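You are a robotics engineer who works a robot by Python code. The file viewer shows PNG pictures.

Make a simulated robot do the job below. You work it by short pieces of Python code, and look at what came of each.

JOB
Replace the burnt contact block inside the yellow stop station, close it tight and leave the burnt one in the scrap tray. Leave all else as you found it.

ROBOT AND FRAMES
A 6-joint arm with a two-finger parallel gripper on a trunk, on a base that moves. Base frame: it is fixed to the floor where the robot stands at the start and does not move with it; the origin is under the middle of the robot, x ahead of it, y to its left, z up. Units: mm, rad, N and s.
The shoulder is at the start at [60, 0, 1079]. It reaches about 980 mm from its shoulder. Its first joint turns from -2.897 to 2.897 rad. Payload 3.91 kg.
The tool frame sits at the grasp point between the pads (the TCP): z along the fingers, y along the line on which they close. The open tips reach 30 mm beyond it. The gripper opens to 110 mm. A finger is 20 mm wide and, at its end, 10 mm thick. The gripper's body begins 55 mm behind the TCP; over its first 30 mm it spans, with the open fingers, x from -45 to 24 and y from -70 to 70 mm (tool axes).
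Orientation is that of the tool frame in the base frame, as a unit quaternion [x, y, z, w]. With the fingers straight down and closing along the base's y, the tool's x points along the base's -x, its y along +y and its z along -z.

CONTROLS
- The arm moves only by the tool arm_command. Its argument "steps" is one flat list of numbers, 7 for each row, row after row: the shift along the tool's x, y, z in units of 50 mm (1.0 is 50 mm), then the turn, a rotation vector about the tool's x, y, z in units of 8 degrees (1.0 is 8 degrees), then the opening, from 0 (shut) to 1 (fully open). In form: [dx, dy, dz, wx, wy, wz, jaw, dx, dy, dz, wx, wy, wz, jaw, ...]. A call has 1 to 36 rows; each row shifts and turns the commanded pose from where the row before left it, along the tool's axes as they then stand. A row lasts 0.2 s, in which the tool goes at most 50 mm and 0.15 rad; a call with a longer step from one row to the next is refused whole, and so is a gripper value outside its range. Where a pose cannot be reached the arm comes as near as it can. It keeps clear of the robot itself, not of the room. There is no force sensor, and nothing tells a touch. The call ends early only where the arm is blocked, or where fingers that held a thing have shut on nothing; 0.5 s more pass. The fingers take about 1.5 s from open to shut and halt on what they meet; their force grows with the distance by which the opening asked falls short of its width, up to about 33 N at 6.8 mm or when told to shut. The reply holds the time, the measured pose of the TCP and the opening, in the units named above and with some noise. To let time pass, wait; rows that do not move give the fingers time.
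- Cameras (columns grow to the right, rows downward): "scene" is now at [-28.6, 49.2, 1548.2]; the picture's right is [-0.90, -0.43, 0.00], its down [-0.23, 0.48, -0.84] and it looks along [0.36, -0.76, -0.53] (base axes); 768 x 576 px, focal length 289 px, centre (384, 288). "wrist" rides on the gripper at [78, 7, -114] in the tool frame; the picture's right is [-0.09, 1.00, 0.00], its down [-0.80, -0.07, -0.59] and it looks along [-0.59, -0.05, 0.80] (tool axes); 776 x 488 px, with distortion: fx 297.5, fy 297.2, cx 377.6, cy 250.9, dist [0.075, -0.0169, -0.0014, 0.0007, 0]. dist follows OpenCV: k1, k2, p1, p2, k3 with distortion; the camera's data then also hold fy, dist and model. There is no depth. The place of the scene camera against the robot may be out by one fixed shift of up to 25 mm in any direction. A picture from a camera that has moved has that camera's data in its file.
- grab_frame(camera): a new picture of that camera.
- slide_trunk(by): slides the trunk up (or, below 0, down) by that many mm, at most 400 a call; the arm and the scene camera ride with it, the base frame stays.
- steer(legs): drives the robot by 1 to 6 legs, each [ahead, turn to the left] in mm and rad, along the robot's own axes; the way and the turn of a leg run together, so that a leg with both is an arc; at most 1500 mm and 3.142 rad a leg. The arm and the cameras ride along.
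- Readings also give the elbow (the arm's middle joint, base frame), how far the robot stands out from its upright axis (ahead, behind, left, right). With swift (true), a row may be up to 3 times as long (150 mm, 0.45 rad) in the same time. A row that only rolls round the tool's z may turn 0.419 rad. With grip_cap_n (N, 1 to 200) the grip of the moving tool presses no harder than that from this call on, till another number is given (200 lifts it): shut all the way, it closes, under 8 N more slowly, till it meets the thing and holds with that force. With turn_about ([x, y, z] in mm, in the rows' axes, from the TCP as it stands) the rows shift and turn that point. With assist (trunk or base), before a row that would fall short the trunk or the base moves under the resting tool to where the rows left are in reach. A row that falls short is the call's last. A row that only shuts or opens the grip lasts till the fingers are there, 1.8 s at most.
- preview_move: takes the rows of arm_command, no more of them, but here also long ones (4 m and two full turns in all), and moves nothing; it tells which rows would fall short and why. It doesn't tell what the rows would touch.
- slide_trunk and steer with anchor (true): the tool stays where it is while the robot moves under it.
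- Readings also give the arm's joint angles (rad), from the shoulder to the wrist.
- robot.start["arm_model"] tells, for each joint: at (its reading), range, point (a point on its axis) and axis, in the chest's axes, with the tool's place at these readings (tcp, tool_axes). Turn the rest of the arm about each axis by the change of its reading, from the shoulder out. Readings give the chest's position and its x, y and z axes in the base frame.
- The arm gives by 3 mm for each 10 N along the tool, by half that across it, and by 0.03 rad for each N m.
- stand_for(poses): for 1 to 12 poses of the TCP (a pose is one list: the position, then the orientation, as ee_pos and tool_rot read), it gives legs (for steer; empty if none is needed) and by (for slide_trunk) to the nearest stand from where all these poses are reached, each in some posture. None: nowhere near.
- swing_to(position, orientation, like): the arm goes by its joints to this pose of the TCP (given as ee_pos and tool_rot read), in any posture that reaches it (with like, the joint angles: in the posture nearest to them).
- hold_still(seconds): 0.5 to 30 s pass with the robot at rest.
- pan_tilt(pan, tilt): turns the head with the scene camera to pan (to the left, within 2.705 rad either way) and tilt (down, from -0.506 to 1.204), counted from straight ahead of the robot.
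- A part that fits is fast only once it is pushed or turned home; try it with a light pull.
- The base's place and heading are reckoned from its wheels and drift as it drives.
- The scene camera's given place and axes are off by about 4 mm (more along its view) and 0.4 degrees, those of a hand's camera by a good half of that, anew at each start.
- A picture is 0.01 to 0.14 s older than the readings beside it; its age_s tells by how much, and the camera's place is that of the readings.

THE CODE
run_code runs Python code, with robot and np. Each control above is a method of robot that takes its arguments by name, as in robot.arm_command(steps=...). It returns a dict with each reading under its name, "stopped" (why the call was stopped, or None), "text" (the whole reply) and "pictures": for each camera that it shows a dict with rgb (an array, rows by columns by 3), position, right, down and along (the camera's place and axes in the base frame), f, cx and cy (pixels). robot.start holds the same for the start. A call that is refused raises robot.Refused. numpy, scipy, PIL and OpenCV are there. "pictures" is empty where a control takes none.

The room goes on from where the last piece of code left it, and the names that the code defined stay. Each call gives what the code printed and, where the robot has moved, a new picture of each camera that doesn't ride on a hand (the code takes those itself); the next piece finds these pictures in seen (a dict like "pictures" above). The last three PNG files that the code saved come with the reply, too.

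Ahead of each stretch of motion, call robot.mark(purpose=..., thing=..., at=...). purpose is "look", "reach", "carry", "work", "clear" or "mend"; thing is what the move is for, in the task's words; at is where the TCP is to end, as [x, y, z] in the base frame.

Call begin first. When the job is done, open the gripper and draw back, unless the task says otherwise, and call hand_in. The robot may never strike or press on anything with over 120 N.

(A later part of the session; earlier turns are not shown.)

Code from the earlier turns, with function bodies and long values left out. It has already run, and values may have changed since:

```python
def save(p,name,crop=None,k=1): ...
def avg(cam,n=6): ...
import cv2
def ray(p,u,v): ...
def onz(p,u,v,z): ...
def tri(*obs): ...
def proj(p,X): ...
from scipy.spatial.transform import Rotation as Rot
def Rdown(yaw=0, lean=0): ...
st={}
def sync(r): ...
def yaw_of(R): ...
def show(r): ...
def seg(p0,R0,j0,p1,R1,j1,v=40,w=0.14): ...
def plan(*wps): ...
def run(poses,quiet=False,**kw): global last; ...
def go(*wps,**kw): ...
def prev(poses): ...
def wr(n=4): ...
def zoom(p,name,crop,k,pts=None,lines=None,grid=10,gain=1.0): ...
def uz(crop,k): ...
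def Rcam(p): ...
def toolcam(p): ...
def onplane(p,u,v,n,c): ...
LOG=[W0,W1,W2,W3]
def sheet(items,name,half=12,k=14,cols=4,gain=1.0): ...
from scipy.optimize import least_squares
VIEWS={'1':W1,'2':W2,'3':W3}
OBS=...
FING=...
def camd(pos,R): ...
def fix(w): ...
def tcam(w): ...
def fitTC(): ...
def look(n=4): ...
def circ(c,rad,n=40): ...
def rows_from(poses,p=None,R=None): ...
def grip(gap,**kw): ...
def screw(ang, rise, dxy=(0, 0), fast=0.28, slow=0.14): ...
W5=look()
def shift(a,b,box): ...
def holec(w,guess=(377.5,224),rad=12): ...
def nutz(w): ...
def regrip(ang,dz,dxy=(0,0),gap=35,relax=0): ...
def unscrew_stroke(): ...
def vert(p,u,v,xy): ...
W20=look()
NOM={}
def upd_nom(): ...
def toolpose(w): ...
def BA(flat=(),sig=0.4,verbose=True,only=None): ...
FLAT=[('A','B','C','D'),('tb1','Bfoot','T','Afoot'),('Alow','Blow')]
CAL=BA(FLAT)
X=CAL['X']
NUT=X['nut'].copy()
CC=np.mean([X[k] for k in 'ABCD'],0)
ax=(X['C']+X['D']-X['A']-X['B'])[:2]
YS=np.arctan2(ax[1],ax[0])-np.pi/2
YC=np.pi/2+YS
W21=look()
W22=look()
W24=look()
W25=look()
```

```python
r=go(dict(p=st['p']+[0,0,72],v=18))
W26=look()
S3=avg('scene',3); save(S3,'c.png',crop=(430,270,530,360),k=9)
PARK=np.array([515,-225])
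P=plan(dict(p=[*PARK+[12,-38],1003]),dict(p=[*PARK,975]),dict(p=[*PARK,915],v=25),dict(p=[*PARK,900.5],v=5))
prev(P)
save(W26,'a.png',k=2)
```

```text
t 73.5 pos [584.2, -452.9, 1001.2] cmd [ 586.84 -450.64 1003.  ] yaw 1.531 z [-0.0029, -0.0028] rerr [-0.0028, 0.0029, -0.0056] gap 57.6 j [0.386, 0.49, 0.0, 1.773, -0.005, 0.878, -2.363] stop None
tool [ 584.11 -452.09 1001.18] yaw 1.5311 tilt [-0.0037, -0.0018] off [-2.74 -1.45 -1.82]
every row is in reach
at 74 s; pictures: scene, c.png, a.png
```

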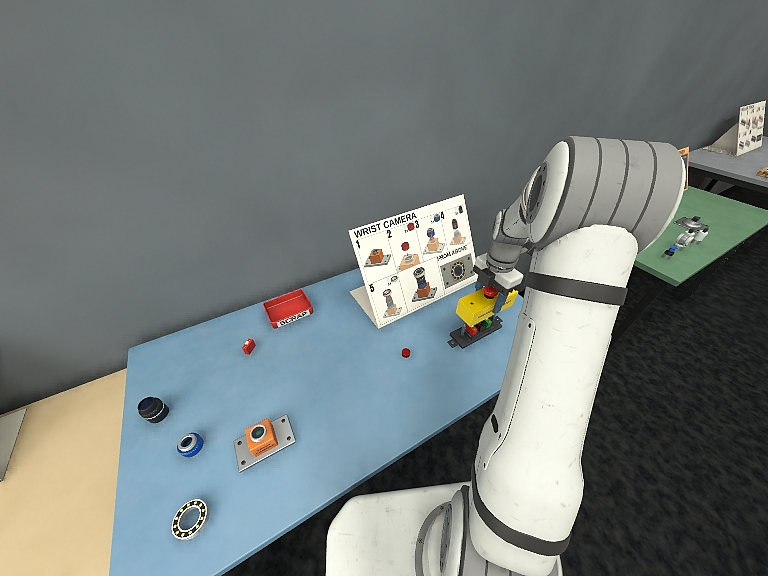

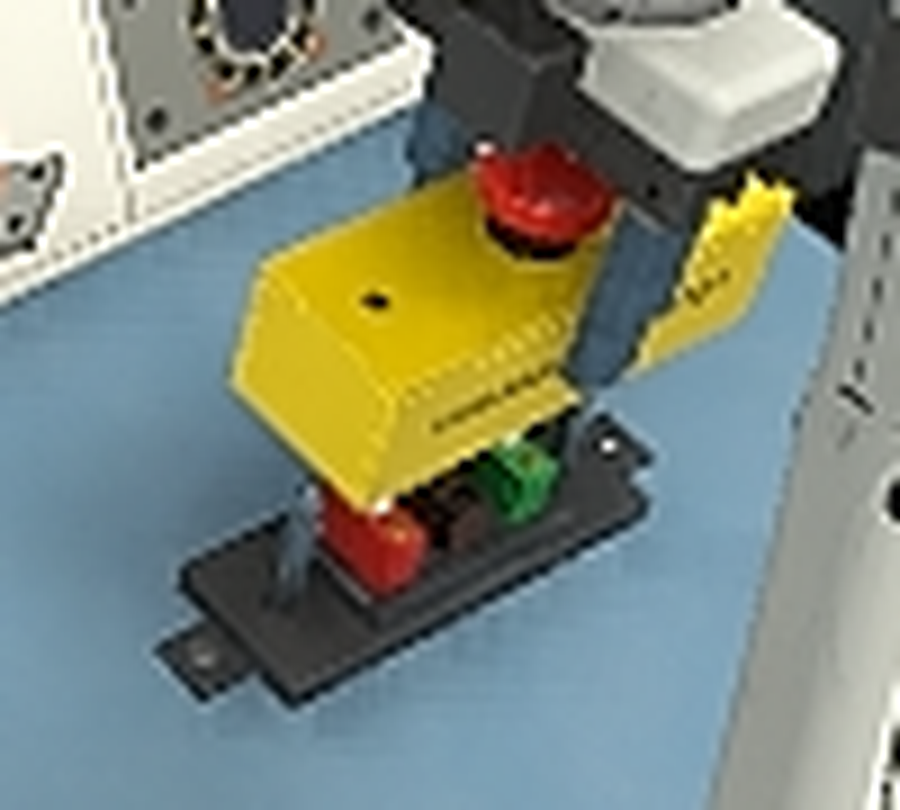

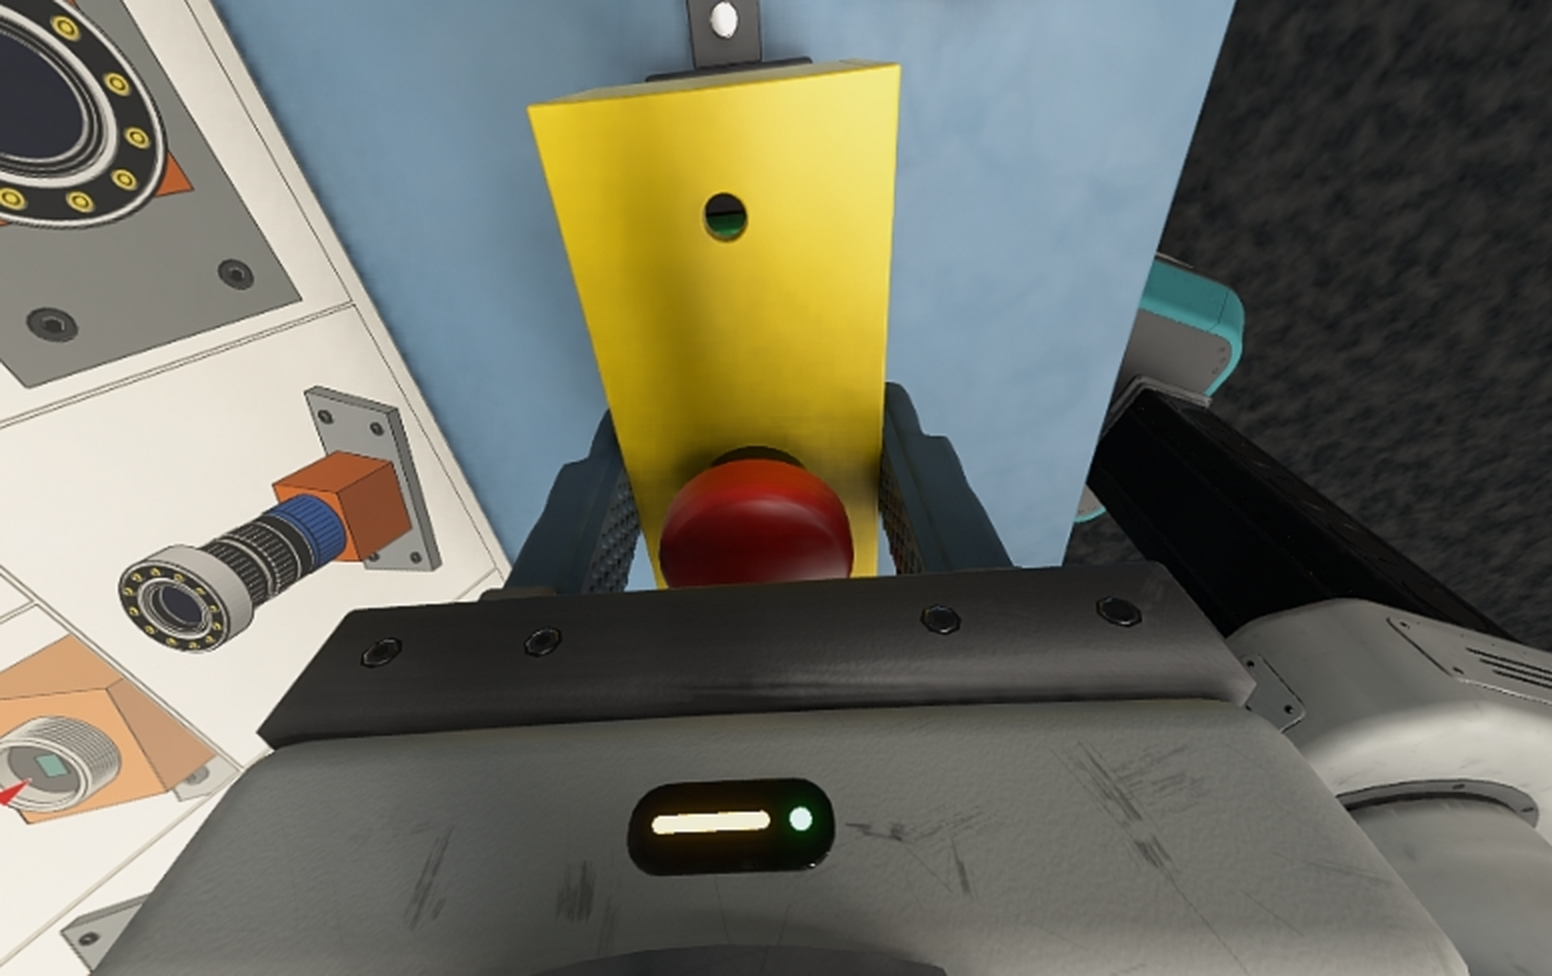

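```python
robot.mark(purpose='carry', thing='cover of the yellow stop station', at=[515,-225,900])
r=run(P)
W27=look()
print(shift(W24,W27,(345,90,380,125)))
PARK_CMD=(st['p'].copy(),st['R'])
S4=avg('scene',4); save(S4,'c.png',crop=(440,295,515,355),k=14)
save(W27,'a.png',k=1.5)
```

```text
t 76.6 pos [514.2, -227.1, 899.7] cmd [ 515.  -225.   900.5] yaw 1.534 z [0.0, 0.0] rerr [0.0, 0.0, -0.0028] gap 57.6 j [0.086, 0.354, 0.0, 2.449, 0.0, 0.337, -2.065] stop None
tool [ 514.4  -227.52  899.19] yaw 1.5319 tilt [-0.0005, 0.0007] off [-0.6  -2.52 -1.31]
(array([1.89, 3.07]), 0.619)
at 77 s; pictures: scene, c.png, a.png
```

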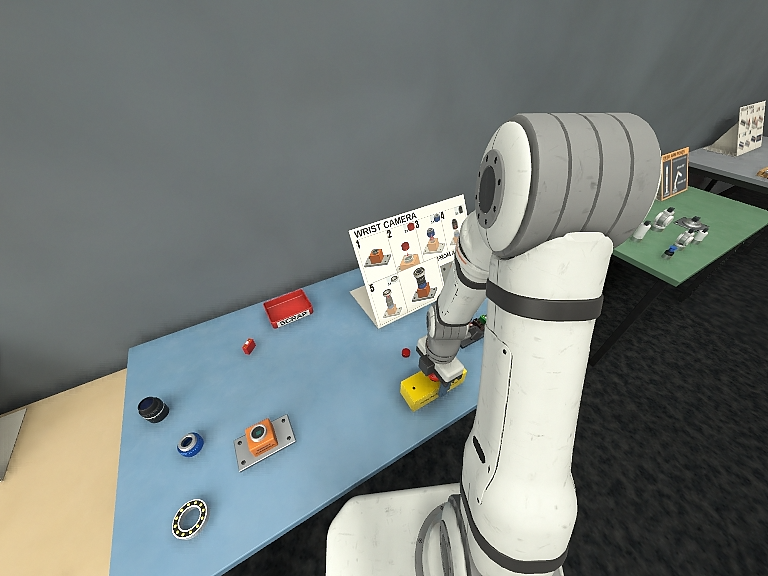

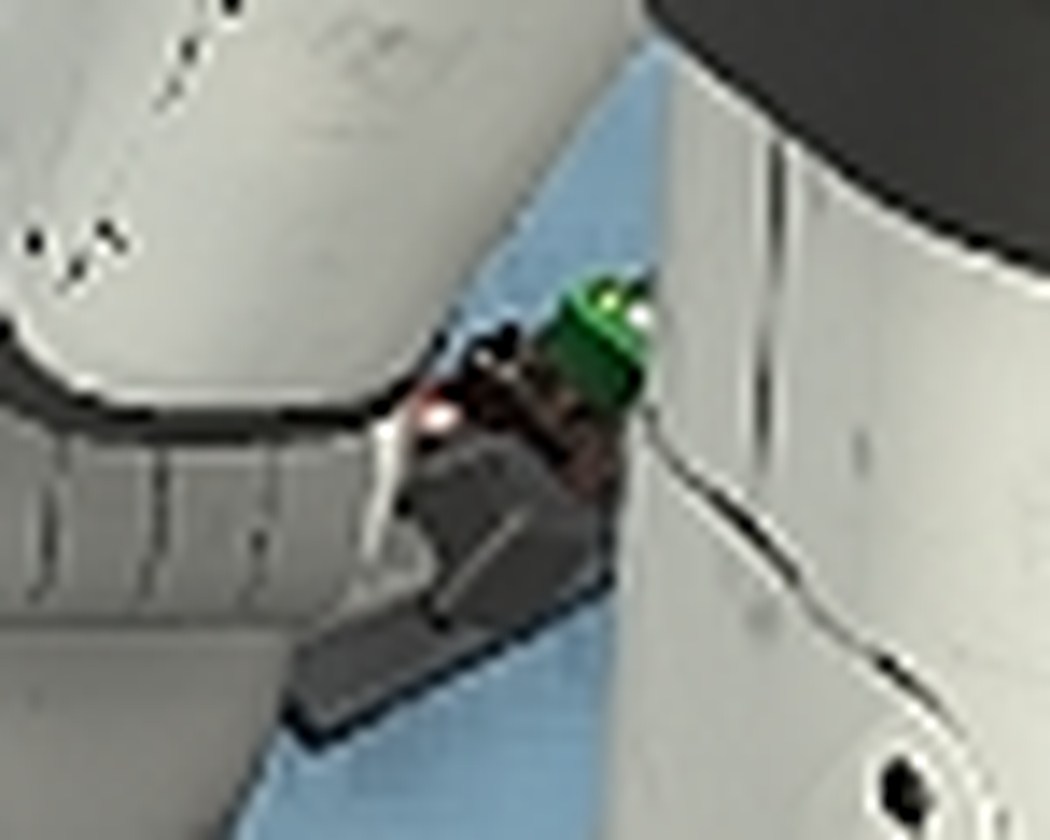

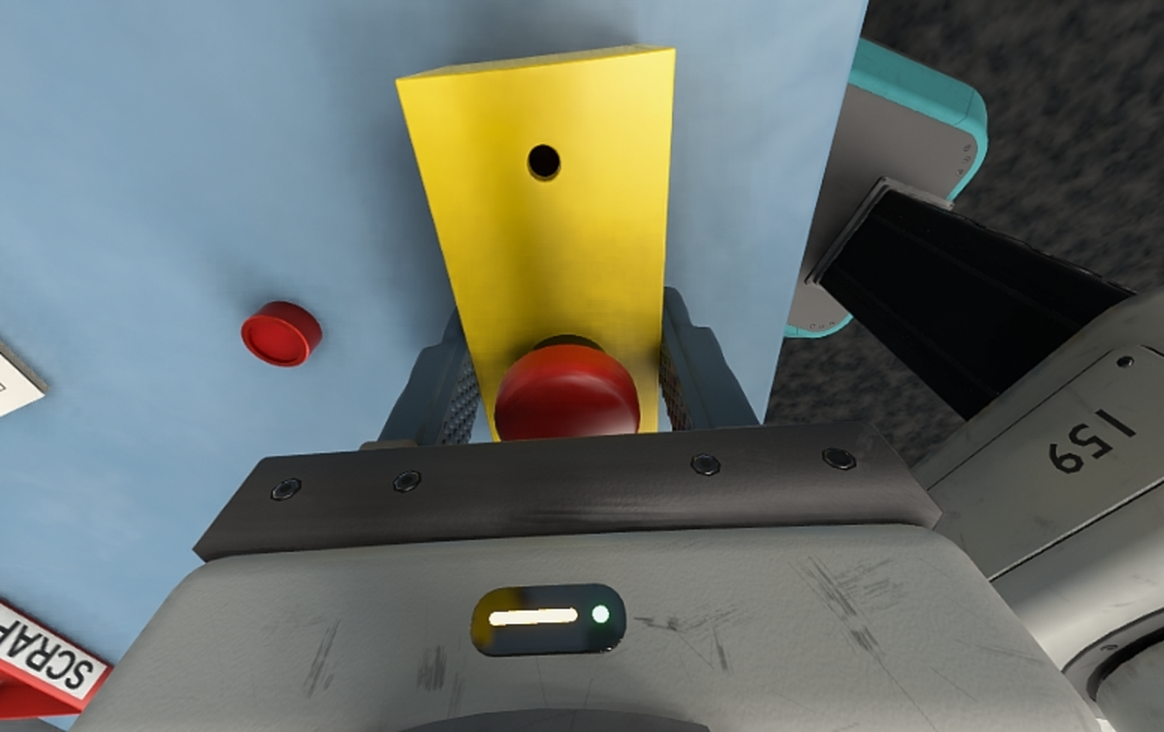

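```python
robot.mark(purpose='clear', thing='cover of the yellow stop station', at=[515,-225,975])
r=grip(70)
W28=look()
r=go(dict(p=[*PARK,975],v=26),quiet=True)
robot.mark(purpose='reach', thing='burnt contact block', at=[587,-450,915])
r=go(dict(p=[522,-260,985]),dict(p=[552,-420,978],gap=60))
W29=look()
save(W29,'a.png',k=2)
```

```text
t 77.3 pos [514.3, -227.2, 899.4] cmd [ 515.  -225.   900.5] yaw 1.534 z [0.0, 0.0] rerr [0.0, 0.0, -0.0028] gap 69.7 j [0.084, 0.354, 0.0, 2.449, -0.002, 0.337, -2.065] stop None
tool [ 514.52 -227.63  898.88] yaw 1.5320 tilt [-0.0008, 0.0006] off [-0.48 -2.63 -1.62]
t 80.0 pos [554.9, -422.8, 978.7] cmd [ 552. -420.  978.] yaw 1.531 z [-0.0056, 0.0029] rerr [0.0029, 0.0056, -0.0056] gap 59.9 j [0.391, 0.449, 0.0, 1.925, -0.002, 0.773, -2.372] stop None
tool [ 555.59 -423.03  978.64] yaw 1.5318 tilt [-0.0047, 0.0037] off [ 3.59 -3.03  0.64]
at 80 s; pictures: scene, a.png
```

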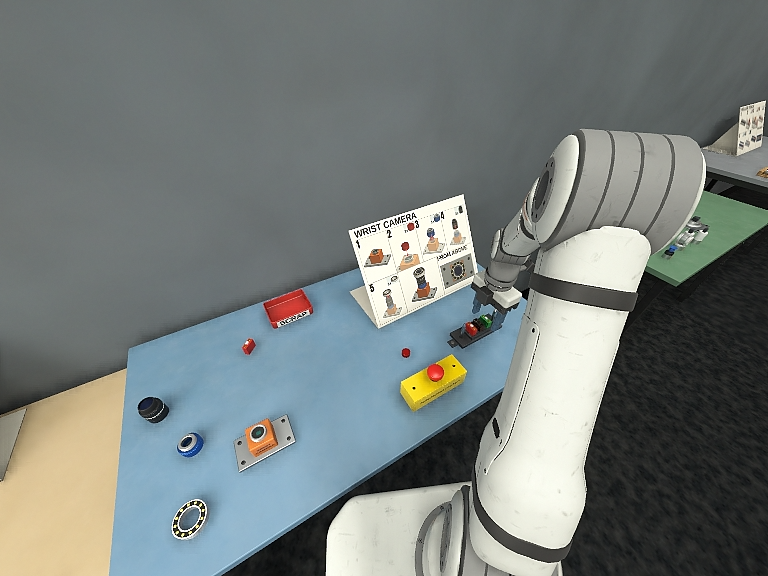

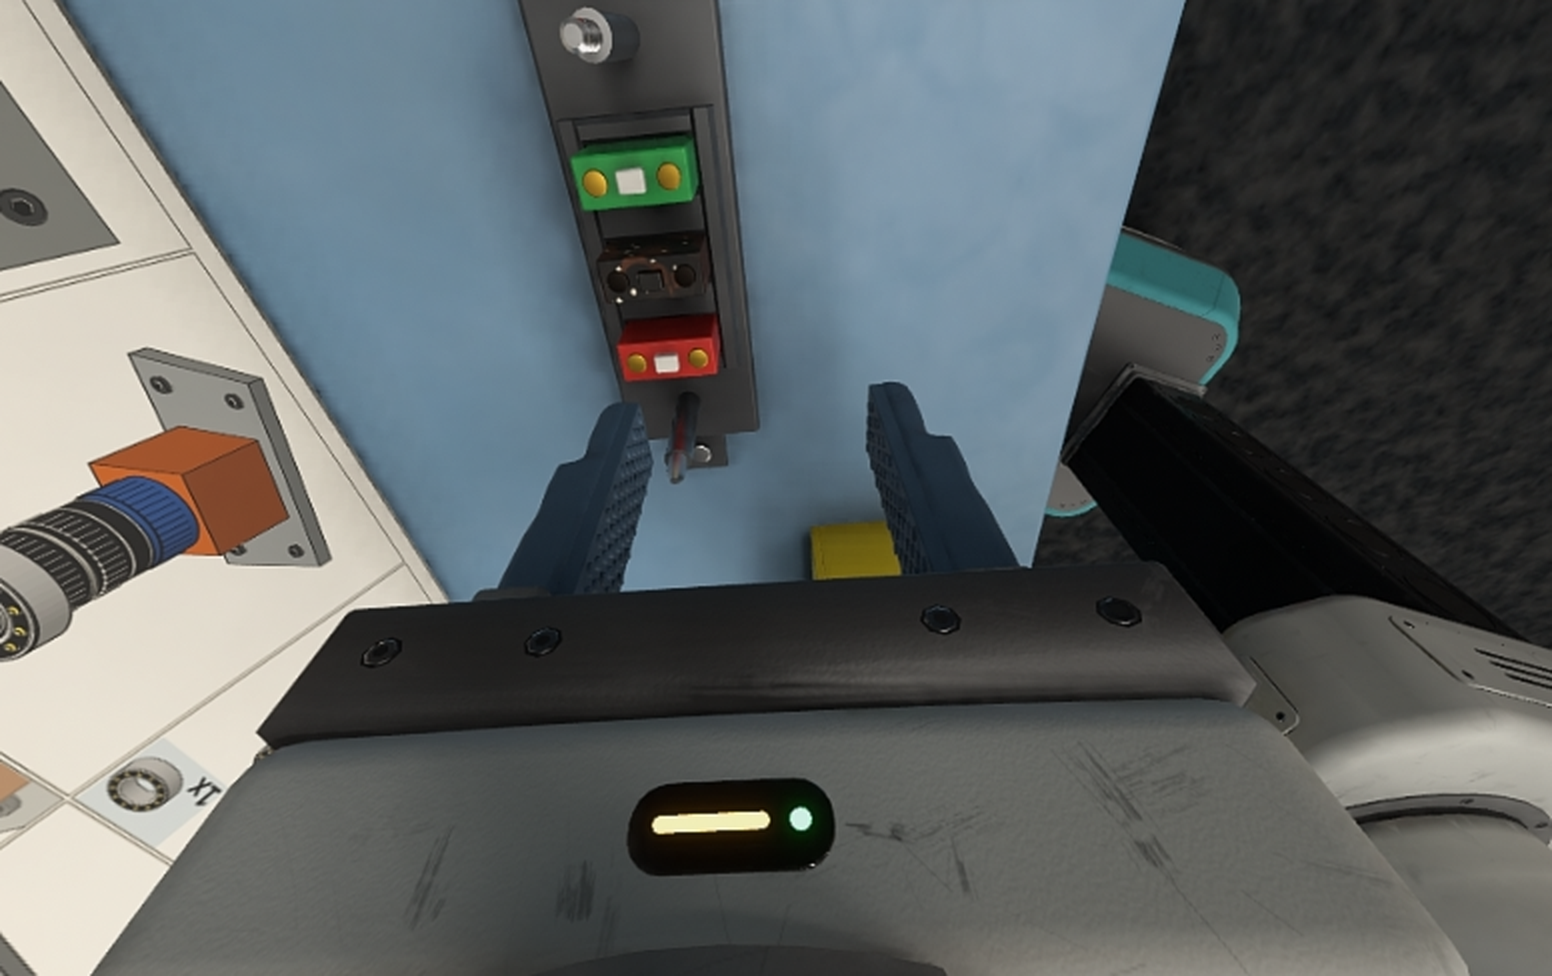

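```python
r=go(dict(p=[CC[0]-0.5,CC[1]+0.5,958],gap=54))
W30=look()
zoom(W29,'a.png',(260,40,390,205),7,gain=1.7)
c=proj(fix(W30),[CC[0],CC[1],890])[0].round().astype(int); print(c)
zoom(W30,'b.png',(c[0]-65,c[1]-85,c[0]+65,c[1]+80),7,gain=1.7)
```

```text
t 80.9 pos [589.5, -450.6, 960.0] cmd [ 586.34 -449.84  958.  ] yaw 1.531 z [-0.0014, -0.0014] rerr [-0.0014, 0.0014, -0.0056] gap 53.7 j [0.377, 0.557, 0.0, 1.796, 0.0, 0.787, -2.36] stop None
tool [ 589.14 -450.33  959.53] yaw 1.5313 tilt [-0.0004, -0.0001] off [ 2.79 -0.49  1.53]
[381 183]
at 81 s; pictures: scene, a.png, b.png
```

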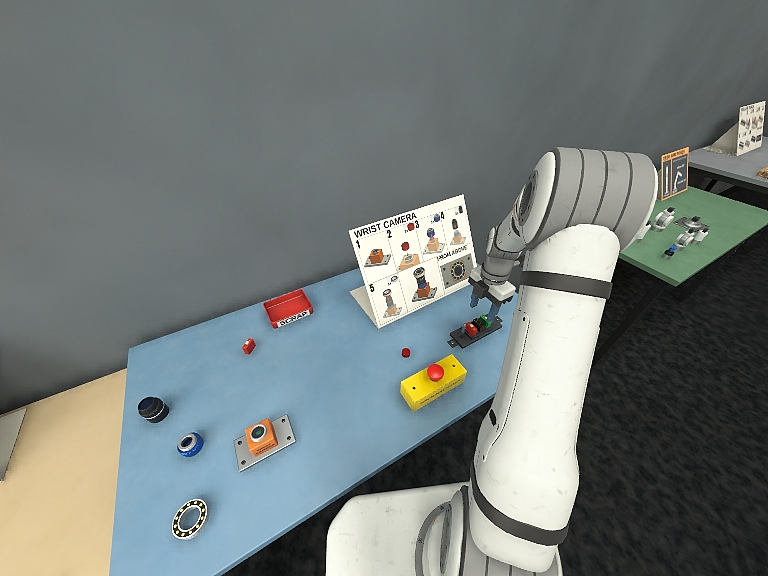

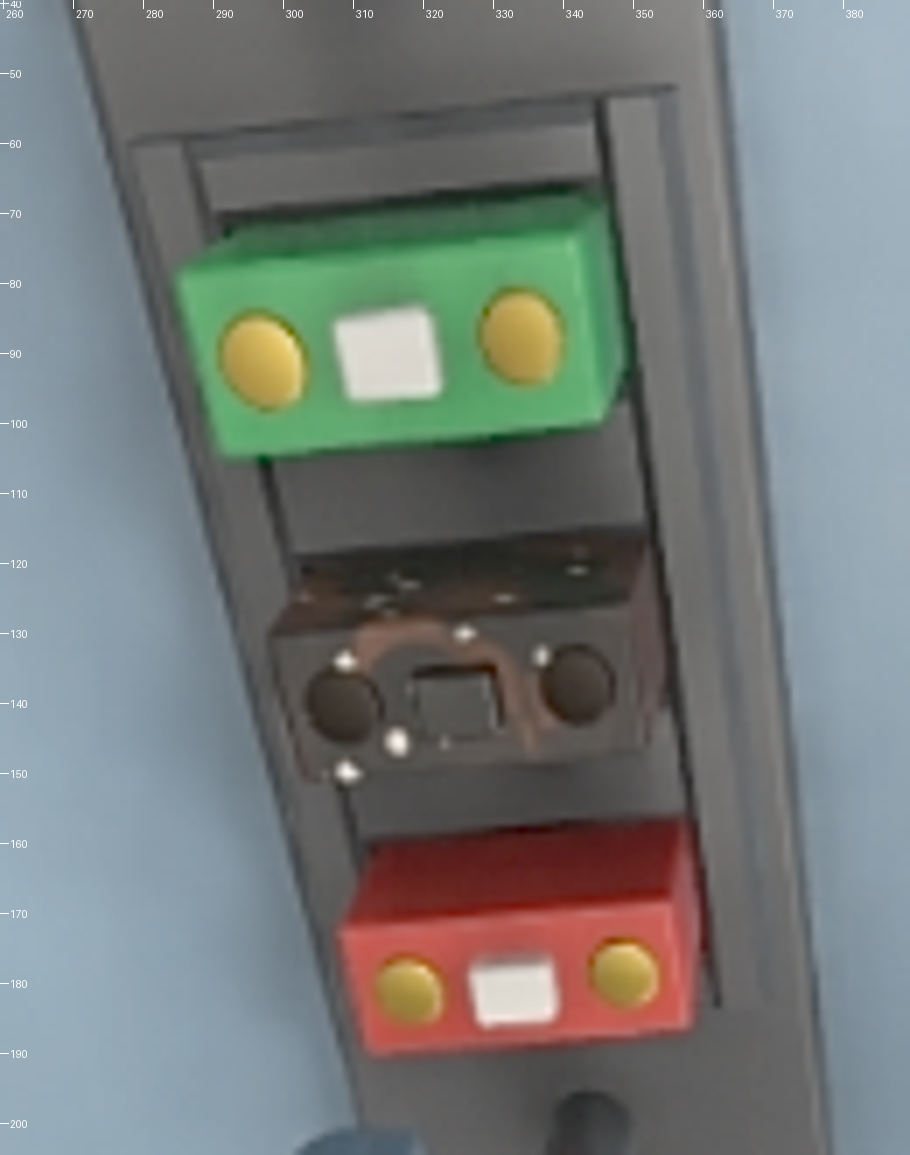

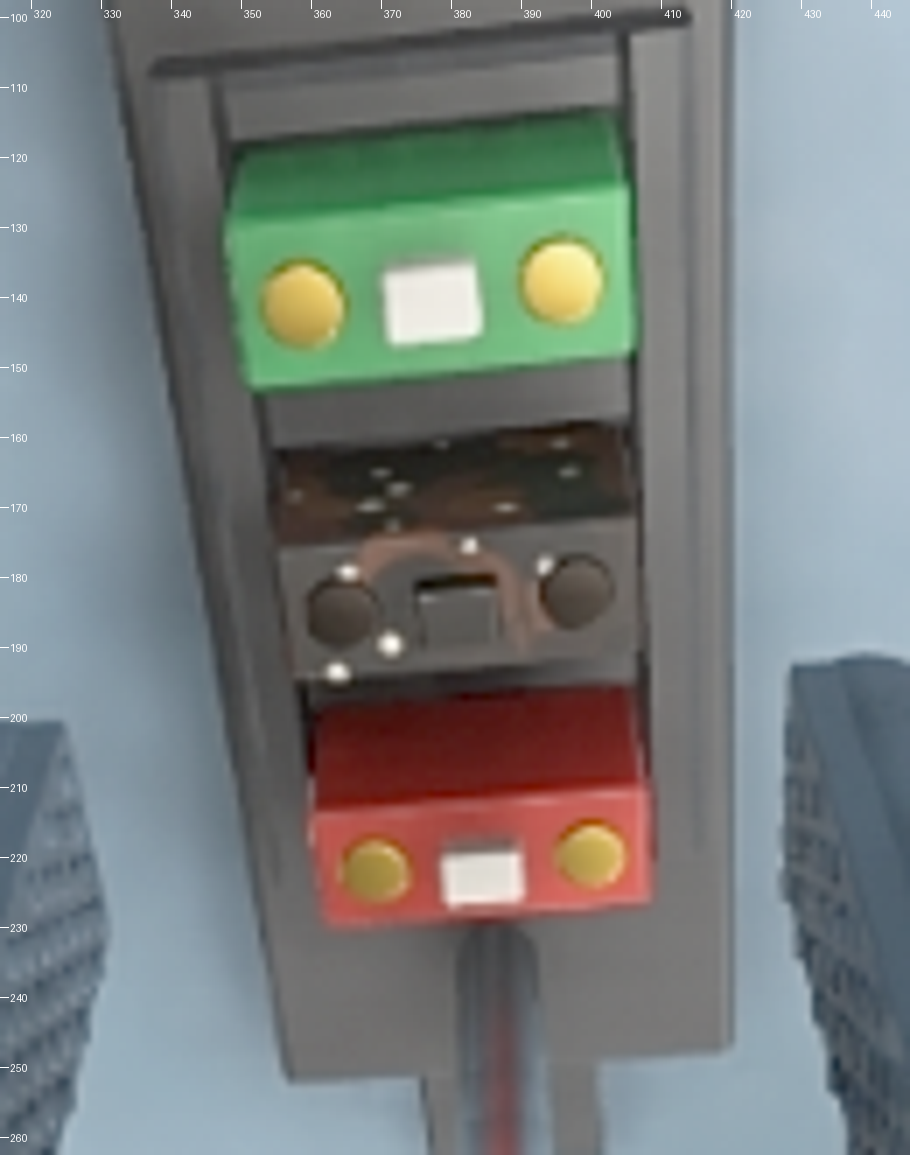

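```python
a=uz((260,40),7); b=uz((316,98),7)
VIEWS['29']=W29;VIEWS['30']=W30
new={'g1':((262,362),(303,305)),'g2':((521,337),(562,280)),'r1':((409,991),(376,872)),'r2':((624,974),(591,855)),
'b1':((344,706),(343,612)),'b2':((578,685),(577,592)),'s1':((397,741),(390,644)),'s2':((465,633),(470,545)),'s3':((347,772),(337,671)),
'gA':((176,270),(225,216)),'gB':((577,229),(628,180)),'gC':((606,423),(636,354)),'gD':((222,461),(250,391)),
'rA':((341,928),(310,813)),'rB':((678,900),(649,786)),'rC':((694,1029),(652,902)),'rD':((368,1056),(325,928)),
'k1':((609,97),(630,30)),'k2':((181,143),(209,78))}
for n,(p1,p2) in new.items(): OBS[n]=[('29',*a(*p1)),('30',*b(*p2))]
pp=proj(fix(W30),[X['tt2'],X['Afoot'],X['Bfoot'],[*NUT[:2],925],X['pin']]); print(pp)
p2=proj(fix(W29),[[*NUT[:2],925],X['pin']]); print(p2)
sheet([(W30,*q) for q in pp]+[(W29,*q) for q in p2],'a.png',gain=1.7)
upd_nom()
FLAT+= [('g1','g2','r1','r2'),('gA','gB','gC','gD','rA','rB','rC','rD'),('k1','k2')]
CAL=BA(FLAT,only=list(new))
```

```text
[[386.62 -25.85]
 [417.35  24.21]
 [322.87  36.01]
 [369.87  85.45]
 [388.43 281.  ]]
[[283.91  14.37]
 [335.57 238.06]]
TCn,b [  77.57    6.53 -113.22    0.32   -1.13] res 0.7296460830105247
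cost 14.5 241 dT [ 2.58  0.92 -0.92] [0.51 0.29 0.73] dR [0.0029, -0.0003, -0.0009] [0.0012, 0.0024, 0.002] fing [ 9.8  30.06  0.41]
g1 [ 597.38 -477.1   887.08] [0.6  0.7  2.76] [('29', [0.0, -0.0]), ('30', [-0.0, 0.0])]
g2 [ 574.85 -476.35  887.08] [0.4  0.71 2.76] [('29', [-0.0, 0.0]), ('30', [0.0, -0.0])]
r1 [ 599.24 -420.    887.08] [0.62 1.4  2.76] [('29', [0.1, 0.0]), ('30', [-0.1, -0.1])]
r2 [ 576.83 -419.16  887.07] [0.42 1.41 2.76] [('29', [-0.1, -0.0]), ('30', [0.1, 0.0])]
b1 [ 598.33 -448.48  886.48] [0.66 1.14 3.1 ] [('29', [0.0, -0.1]), ('30', [-0.0, 0.1])]
b2 [ 575.89 -447.62  886.22] [0.42 1.14 3.08] [('29', [-0.0, 0.0]), ('30', [0.0, -0.0])]
s1 [ 594.28 -444.6   886.2 ] [0.61 1.19 3.11] [('29', [-0.0, 0.0]), ('30', [0.0, -0.0])]
s2 [ 585.49 -453.39  885.91] [0.51 1.06 3.09] [('29', [0.0, -0.0]), ('30', [-0.0, 0.0])]
s3 [ 599.9  -442.24  885.87] [0.68 1.23 3.12] [('29', [0.0, -0.0]), ('30', [-0.0, 0.0])]
gA [ 602.99 -484.38  885.18] [0.65 0.63 2.74] [('29', [-0.0, -0.3]), ('30', [0.0, 0.4])]
gB [ 568.66 -483.16  885.21] [0.38 0.64 2.74] [('29', [0.1, 0.0]), ('30', [-0.1, -0.1])]
gC [ 568.97 -468.76  885.22] [0.38 0.79 2.74] [('29', [0.2, 0.0]), ('30', [-0.2, -0.1])]
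gD [ 603.61 -469.82  885.21] [0.66 0.78 2.74] [('29', [0.2, -0.0]), ('30', [-0.2, 0.0])]
rA [ 605.06 -426.7   885.2 ] [0.68 1.29 2.74] [('29', [-0.1, 0.1]), ('30', [0.1, -0.1])]
rB [ 570.25 -425.44  885.19] [0.39 1.3  2.74] [('29', [-0.2, 0.1]), ('30', [0.2, -0.1])]
rC [ 570.87 -411.47  885.19] [0.4  1.48 2.74] [('29', [-0.1, -0.0]), ('30', [0.1, 0.1])]
rD [ 605.88 -412.64  885.2 ] [0.69 1.47 2.74] [('29', [0.1, -0.0]), ('30', [-0.1, 0.0])]
k1 [ 566.35 -490.51  865.26] [0.39 0.61 3.28] [('29', [-0.3, 0.1]), ('30', [0.3, -0.0])]
k2 [ 604.86 -491.57  865.3 ] [0.73 0.6  3.28] [('29', [0.2, 0.1]), ('30', [-0.2, -0.1])]
{'1': [0.0, -0.2, 0.3], '2': [0.1, 0.3, -0.1], '3': [-0.0, -0.1, -0.2], '7': [-0.2, 0.1, -0.0], '20': [0.1, -0.0, 0.1], '29': [-0.1, -0.0, -0.1], '30': [0.1, 0.0, 0.1]}
at 81 s; pictures: _t.png, a.png
```

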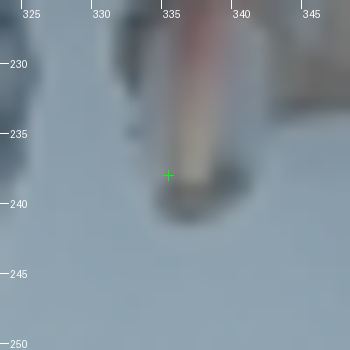

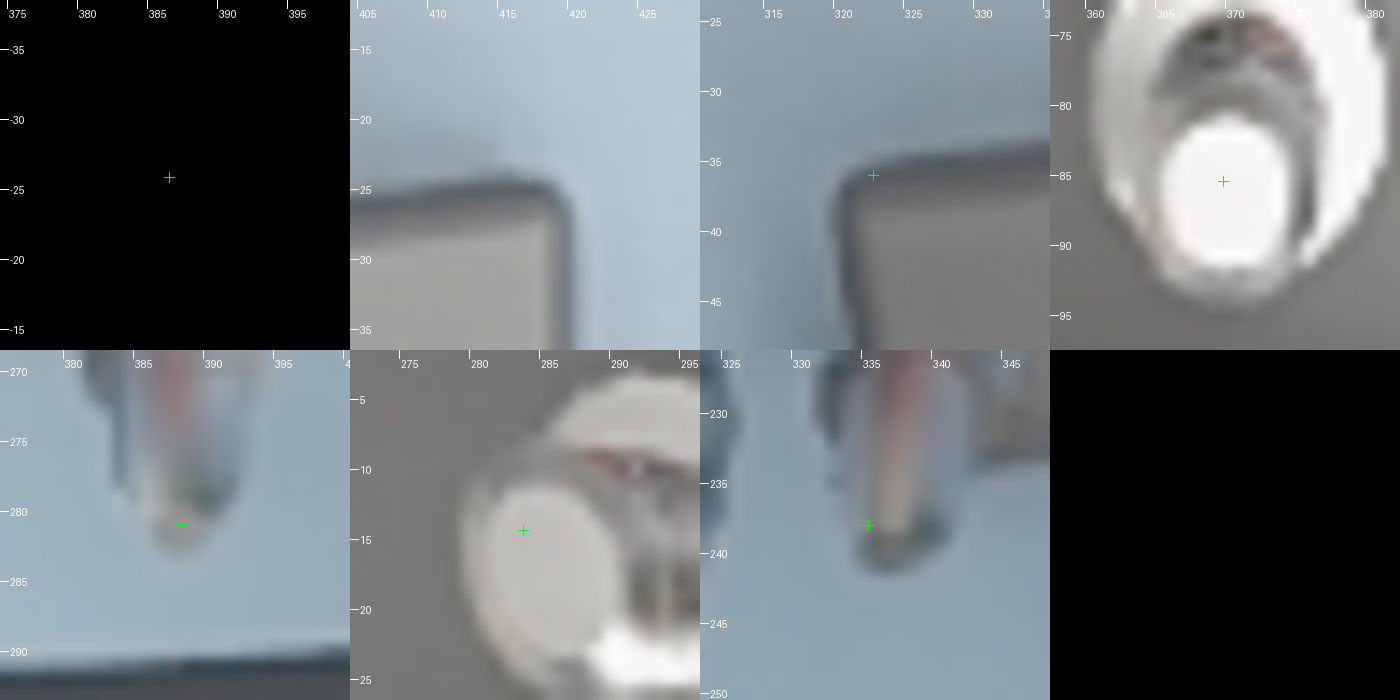

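```python
OBS['stud']=[('2',367.3,185.7),('3',376.1,195.8),('29',286,17.3),('30',370.1,86.3)]
OBS['pin']+=[('29',337,239.8),('30',388.5,281.6)]
OBS['Afoot'].append(('30',418,23.5)); OBS['Bfoot'].append(('30',322,34.8))
CAL=BA(FLAT,only=list(new)+['stud','pin','nut','A','B','C','D','Afoot','Bfoot'])
X=CAL['X']; print(np.mean([X[k] for k in ('g1','g2','r1','r2')],0),np.mean([X[k] for k in 'ABCD'],0),(X['stud']+X['pin'])/2, CAL['tp']['30'][0])
```

```text
cost 23.0 257 dT [ 3.05  0.86 -1.3 ] [0.48 0.28 0.66] dR [0.0028, -0.0015, -0.0017] [0.0012, 0.0022, 0.0019] fing [ 9.84 30.08  0.54]
nut [ 584.82 -510.02  929.62] [0.25 0.25 0.73] [('1', [0.0, 0.1]), ('2', [-0.1, -0.0]), ('3', [0.0, -0.0])]
A [ 555.39 -527.06  912.4 ] [0.26 0.26 0.69] [('1', [-0.1, -0.0]), ('2', [-0.1, 0.2]), ('7', [-0.2, 0.1])]
B [ 612.96 -528.83  912.45] [0.25 0.25 0.67] [('1', [-0.2, -0.2]), ('2', [0.2, 0.0]), ('3', [-0.1, -0.3]), ('7', [0.3, 0.0]), ('20', [0.1, 0.2])]
C [ 617.97 -373.17  912.39] [0.38 0.45 0.7 ] [('1', [0.1, 0.2]), ('3', [0.1, 0.1])]
D [ 560.58 -371.36  912.5 ] [0.37 0.44 0.71] [('1', [-0.1, -0.2]), ('3', [-0.2, -0.3])]
pin [ 588.84 -390.04  920.06] [0.3  0.43 0.77] [('1', [0.4, 0.0]), ('3', [0.2, 0.2]), ('29', [-0.2, -0.2]), ('30', [0.0, -0.2])]
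Bfoot [ 612.48 -528.44  849.49] [0.26 0.27 0.77] [('3', [0.1, -0.3]), ('7', [-0.1, -0.2]), ('20', [-0.1, -0.3]), ('30', [0.5, 0.4])]
Afoot [ 555.92 -526.7   849.45] [0.25 0.28 0.77] [('7', [0.2, 0.2]), ('20', [0.2, -0.3]), ('30', [-0.3, 0.0])]
g1 [ 596.75 -478.39  891.87] [0.32 0.35 1.34] [('29', [0.1, -0.0]), ('30', [-0.1, -0.0])]
g2 [ 574.76 -477.67  891.87] [0.26 0.35 1.34] [('29', [-0.0, 0.0]), ('30', [0.0, -0.0])]
r1 [ 598.53 -422.58  891.87] [0.37 0.68 1.34] [('29', [0.1, 0.0]), ('30', [-0.1, -0.0])]
r2 [ 576.64 -421.78  891.86] [0.31 0.68 1.34] [('29', [-0.1, -0.0]), ('30', [0.1, 0.1])]
b1 [ 597.65 -450.43  891.31] [0.42 0.68 1.9 ] [('29', [0.1, -0.1]), ('30', [-0.1, 0.1])]
b2 [ 575.75 -449.56  890.91] [0.3  0.69 1.91] [('29', [-0.0, 0.0]), ('30', [0.0, -0.0])]
s1 [ 593.71 -446.63  891.  ] [0.4  0.72 1.92] [('29', [-0.0, 0.0]), ('30', [0.0, -0.0])]
s2 [ 585.12 -455.21  890.7 ] [0.34 0.63 1.88] [('29', [0.0, -0.0]), ('30', [-0.0, 0.0])]
s3 [ 599.18 -444.33  890.7 ] [0.44 0.75 1.94] [('29', [0.0, -0.1]), ('30', [-0.0, 0.1])]
gA [ 602.23 -485.49  890.03] [0.32 0.31 1.24] [('29', [0.0, -0.3]), ('30', [-0.0, 0.3])]
gB [ 568.72 -484.33  890.06] [0.26 0.31 1.24] [('29', [0.1, 0.1]), ('30', [-0.1, -0.1])]
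gC [ 569.   -470.26  890.07] [0.26 0.37 1.24] [('29', [0.2, 0.0]), ('30', [-0.2, -0.1])]
gD [ 602.83 -471.27  890.06] [0.33 0.37 1.24] [('29', [0.2, -0.0]), ('30', [-0.2, 0.0])]
rA [ 604.22 -429.13  890.05] [0.37 0.59 1.24] [('29', [-0.1, 0.1]), ('30', [0.1, -0.0])]
rB [ 570.21 -427.93  890.04] [0.3  0.6  1.24] [('29', [-0.2, 0.1]), ('30', [0.2, -0.0])]
rC [ 570.81 -414.26  890.04] [0.31 0.68 1.24] [('29', [-0.1, -0.1]), ('30', [0.1, 0.1])]
rD [ 605.   -415.39  890.05] [0.39 0.67 1.24] [('29', [0.1, -0.1]), ('30', [-0.1, 0.0])]
k1 [ 566.46 -491.51  870.92] [0.27 0.32 1.69] [('29', [-0.4, 0.1]), ('30', [0.4, -0.1])]
k2 [ 603.99 -492.52  870.96] [0.39 0.32 1.69] [('29', [0.2, 0.1]), ('30', [-0.2, -0.2])]
stud [ 584.74 -509.87  925.16] [0.22 0.23 0.75] [('2', [-0.1, -0.3]), ('3', [-0.1, 0.3]), ('29', [-0.1, -0.0]), ('30', [-0.0, -0.2])]
{'1': [-0.0, -0.1, 0.5], '2': [0.1, 0.3, -0.0], '3': [-0.1, -0.1, -0.0], '7': [-0.2, 0.1, 0.1], '20': [-0.0, 0.0, -0.0], '29': [0.4, -0.5, -0.4], '30': [-0.1, 0.2, -0.2]}
[ 586.67 -450.11  891.87] [ 586.73 -450.1   912.44] [ 586.79 -449.96  922.61] [ 588.98 -450.08  959.42]
at 81 s; pictures: none, as the robot has not moved
```

```python
SL=np.array([586.75,-450.05])
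def off(w): return toolpose(w)[0]-st['p']
def localise(w,pairs,verbose=True):
    # refine the tool pose of a view from known 3D points; pairs = [(X,u,v)]
    p0,R0=toolpose(w)
    def cam(e):
        p=p0+e[:3];R=Rot.from_rotvec(e[3:])*R0; c=camd(p+R.apply(CAL['Tt']),R*CAL['Rt']); c['rgb']=w['rgb']; return c,p,R
    def res(e):
        c=cam(e)[0]; return np.concatenate([(proj(c,[q[0] for q in pairs])-[q[1:] for q in pairs]).ravel()/0.35,e[:3]/0.6,e[3:]/0.0015])
    so=least_squares(res,np.zeros(6),x_scale=[1,1,1,.002,.002,.002]); c,p,R=cam(so.x)
    if verbose: print('loc',p,'yaw %.4f'%yaw_of(R),'tilt',R.as_matrix()[:2,2].round(4).tolist(),'corr',so.x[:3],'rms %.2f'%(0.35*np.sqrt(np.mean(so.fun[:-6]**2))))
    return c,p,R
def brass(w,guess,rad=9):
    a=w['rgb'].astype(float); u0,v0=int(round(guess[0])),int(round(guess[1]))
    for it in range(3):
        sub=a[v0-rad:v0+rad+1,u0-rad:u0+rad+1]; Rr,G,B=sub[...,0],sub[...,1],sub[...,2]
        m=((G>0.55*Rr)&(G<1.08*Rr)&(B<0.62*G)&(G>45)).astype(np.uint8)
        n,lab,stt,cen=cv2.connectedComponentsWithStats(m)
        if n<2: return None
        i=1+np.argmax(stt[1:,4]); u,v=cen[i]+[u0-rad,v0-rad]; u0,v0=int(round(u)),int(round(v))
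    return u,v
for k in ('g1','g2','r1','r2'): print(k,np.round(brass(W30,OBS[k][1][1:]),1),np.round(OBS[k][1][1:],1))
o=CAL['tp']['30'][0]-st['p']
r=go(dict(p=np.array([*SL,926])-o*[0.7,1,0.5],R=Rdown(YC+0.005),gap=48,v=17))
W31=look()
def locb(w,keys=('g1','g2','r1','r2')):
    f=fix(w); pairs=[(X[k],*brass(w,proj(f,X[k])[0],rad=11)) for k in keys]; return localise(w,pairs)
c31,p31,R31=locb(W31)
zoom(W31,'b.png',(300,110,460,280),7,gain=1.7,pts=proj(c31,[X[k] for k in ('g1','g2','r1','r2','b1','b2')]))
```

```text
g1 [358.9 141. ] [358.8 141.1]
g2 [395.7 137.9] [395.8 137.5]
r1 [369.2 221.9] [369.2 222.1]
r2 [400.1 219.6] [399.9 219.6]
t 81.8 pos [588.4, -448.5, 926.9] cmd [ 584.9  -449.8   925.29] yaw 1.540 z [-0.0014, -0.0014] rerr [-0.0014, 0.0014, -0.0021] gap 47.5 j [0.38, 0.606, 0.0, 1.822, 0.0, 0.716, -2.37] stop None
tool [ 587.86 -448.11  926.81] yaw 1.5405 tilt [-0.0006, 0.0002] off [2.95 1.69 1.52]
loc [ 586.41 -448.88  926.4 ] yaw 1.5405 tilt [-0.0009, -0.0] corr [-1.45 -0.77 -0.41] rms 0.14
at 82 s; pictures: scene, b.png
```

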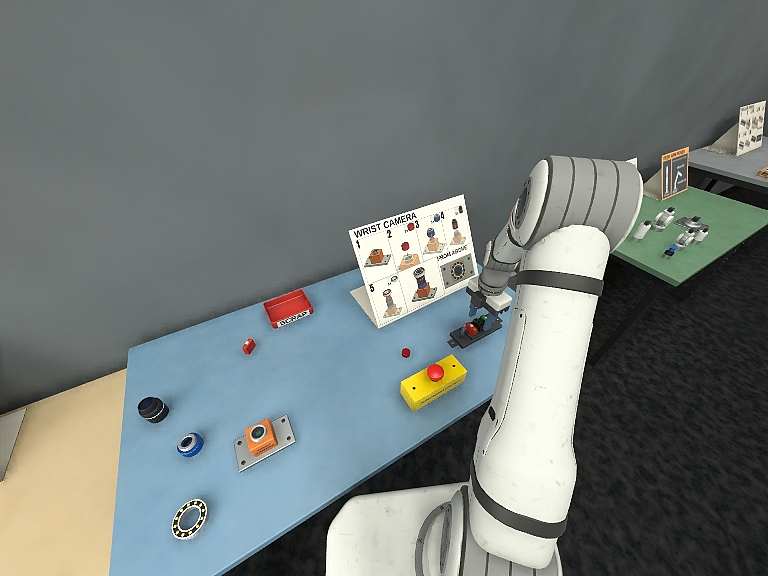

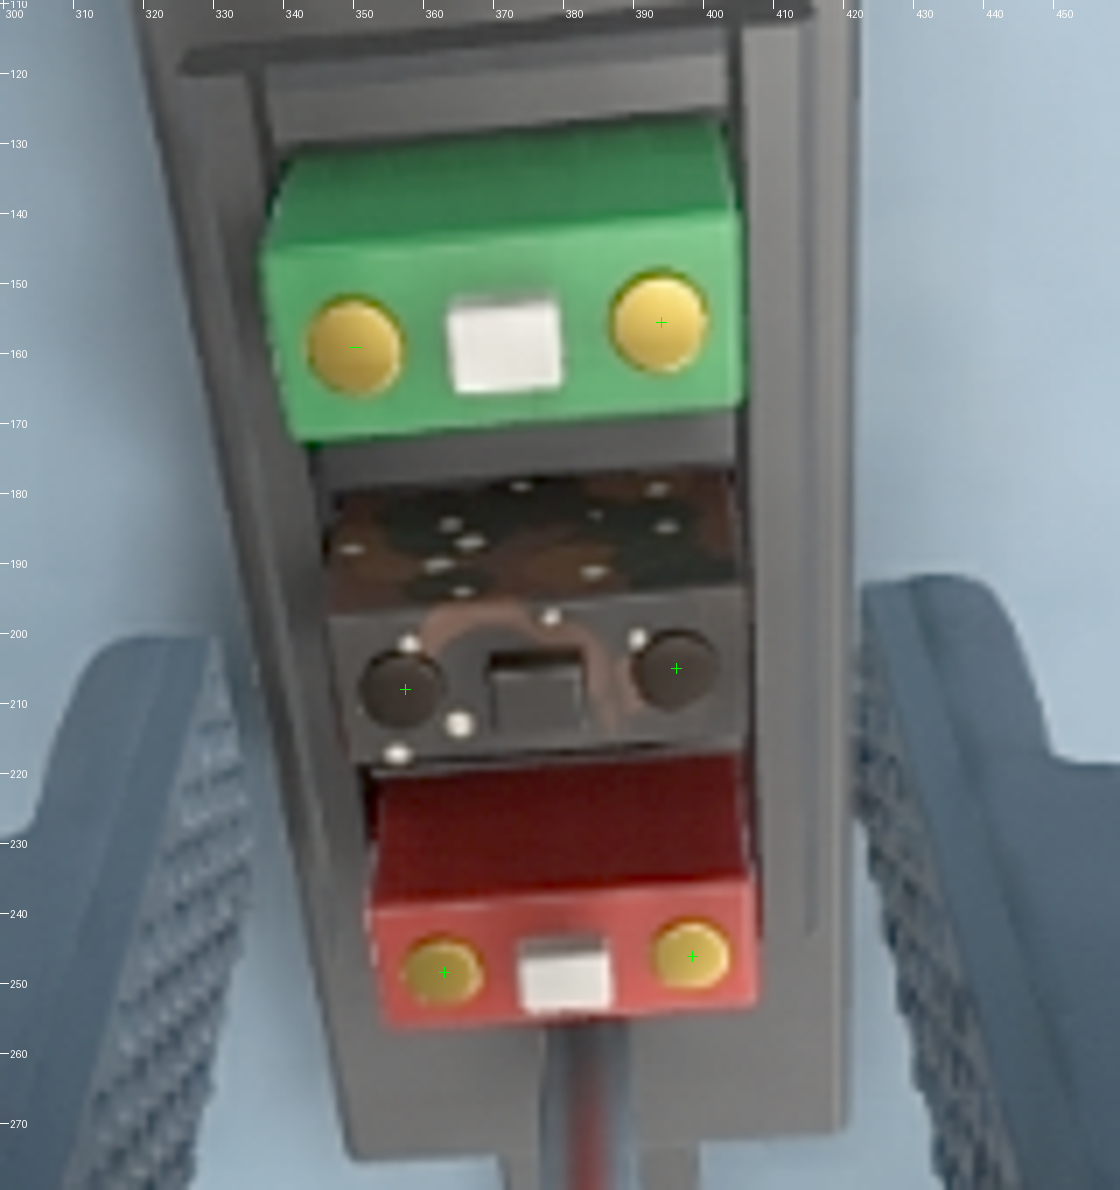

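```python
robot.mark(purpose='reach', thing='burnt contact block', at=[587,-450,904])
r=go(dict(p=st['p']+np.array([*SL,904])-p31,R=Rdown(YC+0.002),gap=44,v=8))
W32=look(); c32,p32,R32=locb(W32)
r=grip(0)
W33=look(); c33,p33,R33=locb(W33)
BLOCK_CMD=(st['p'].copy(),st['R'])
robot.mark(purpose='work', thing='burnt contact block', at=[587,-450,925])
r=go(dict(p=st['p']+[0,0,12],v=3))
W34=look(); c34,p34,R34=locb(W34)
zoom(W33,'a.png',(300,120,460,290),6,gain=1.7)
zoom(W34,'b.png',(300,120,460,290),6,gain=1.7)
```

```text
t 82.7 pos [588.6, -451.3, 902.2] cmd [ 585.25 -450.97  902.89] yaw 1.531 z [-0.0028, 0.0001] rerr [0.0, 0.0028, -0.0076] gap 44.6 j [0.382, 0.653, 0.0, 1.817, 0.0, 0.675, -2.365] stop None
tool [ 588.19 -451.61  902.63] yaw 1.5307 tilt [-0.003, 0.0014] off [ 2.95 -0.63 -0.25]
loc [ 587.02 -451.6   902.93] yaw 1.5311 tilt [-0.0029, 0.0016] corr [-1.17  0.01  0.3 ] rms 0.17
t 84.0 pos [588.3, -451.2, 902.5] cmd [ 585.25 -450.97  902.89] yaw 1.531 z [-0.0028, 0.0001] rerr [0.0, 0.0028, -0.0076] gap 32.9 j [0.382, 0.651, 0.0, 1.819, -0.002, 0.675, -2.365] stop None
tool [ 587.89 -451.51  902.88] yaw 1.5307 tilt [-0.003, 0.0014] off [ 2.64 -0.54 -0.01]
loc [ 586.66 -451.56  903.23] yaw 1.5313 tilt [-0.003, 0.0015] corr [-1.23 -0.05  0.34] rms 0.19
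t 85.4 pos [585.5, -451.2, 914.2] cmd [ 585.25 -450.97  914.89] yaw 1.531 z [-0.0028, 0.0001] rerr [0.0, 0.0028, -0.0076] gap 32.9 j [0.384, 0.632, 0.0, 1.815, 0.0, 0.698, -2.365] stop None
tool [ 586.38 -451.5   913.99] yaw 1.5313 tilt [-0.0027, 0.0015] off [ 1.14 -0.52 -0.9 ]
loc [ 586.43 -451.77  914.3 ] yaw 1.5315 tilt [-0.0026, 0.0015] corr [ 0.05 -0.27  0.31] rms 0.17
at 85 s; pictures: scene, a.png, b.png
```

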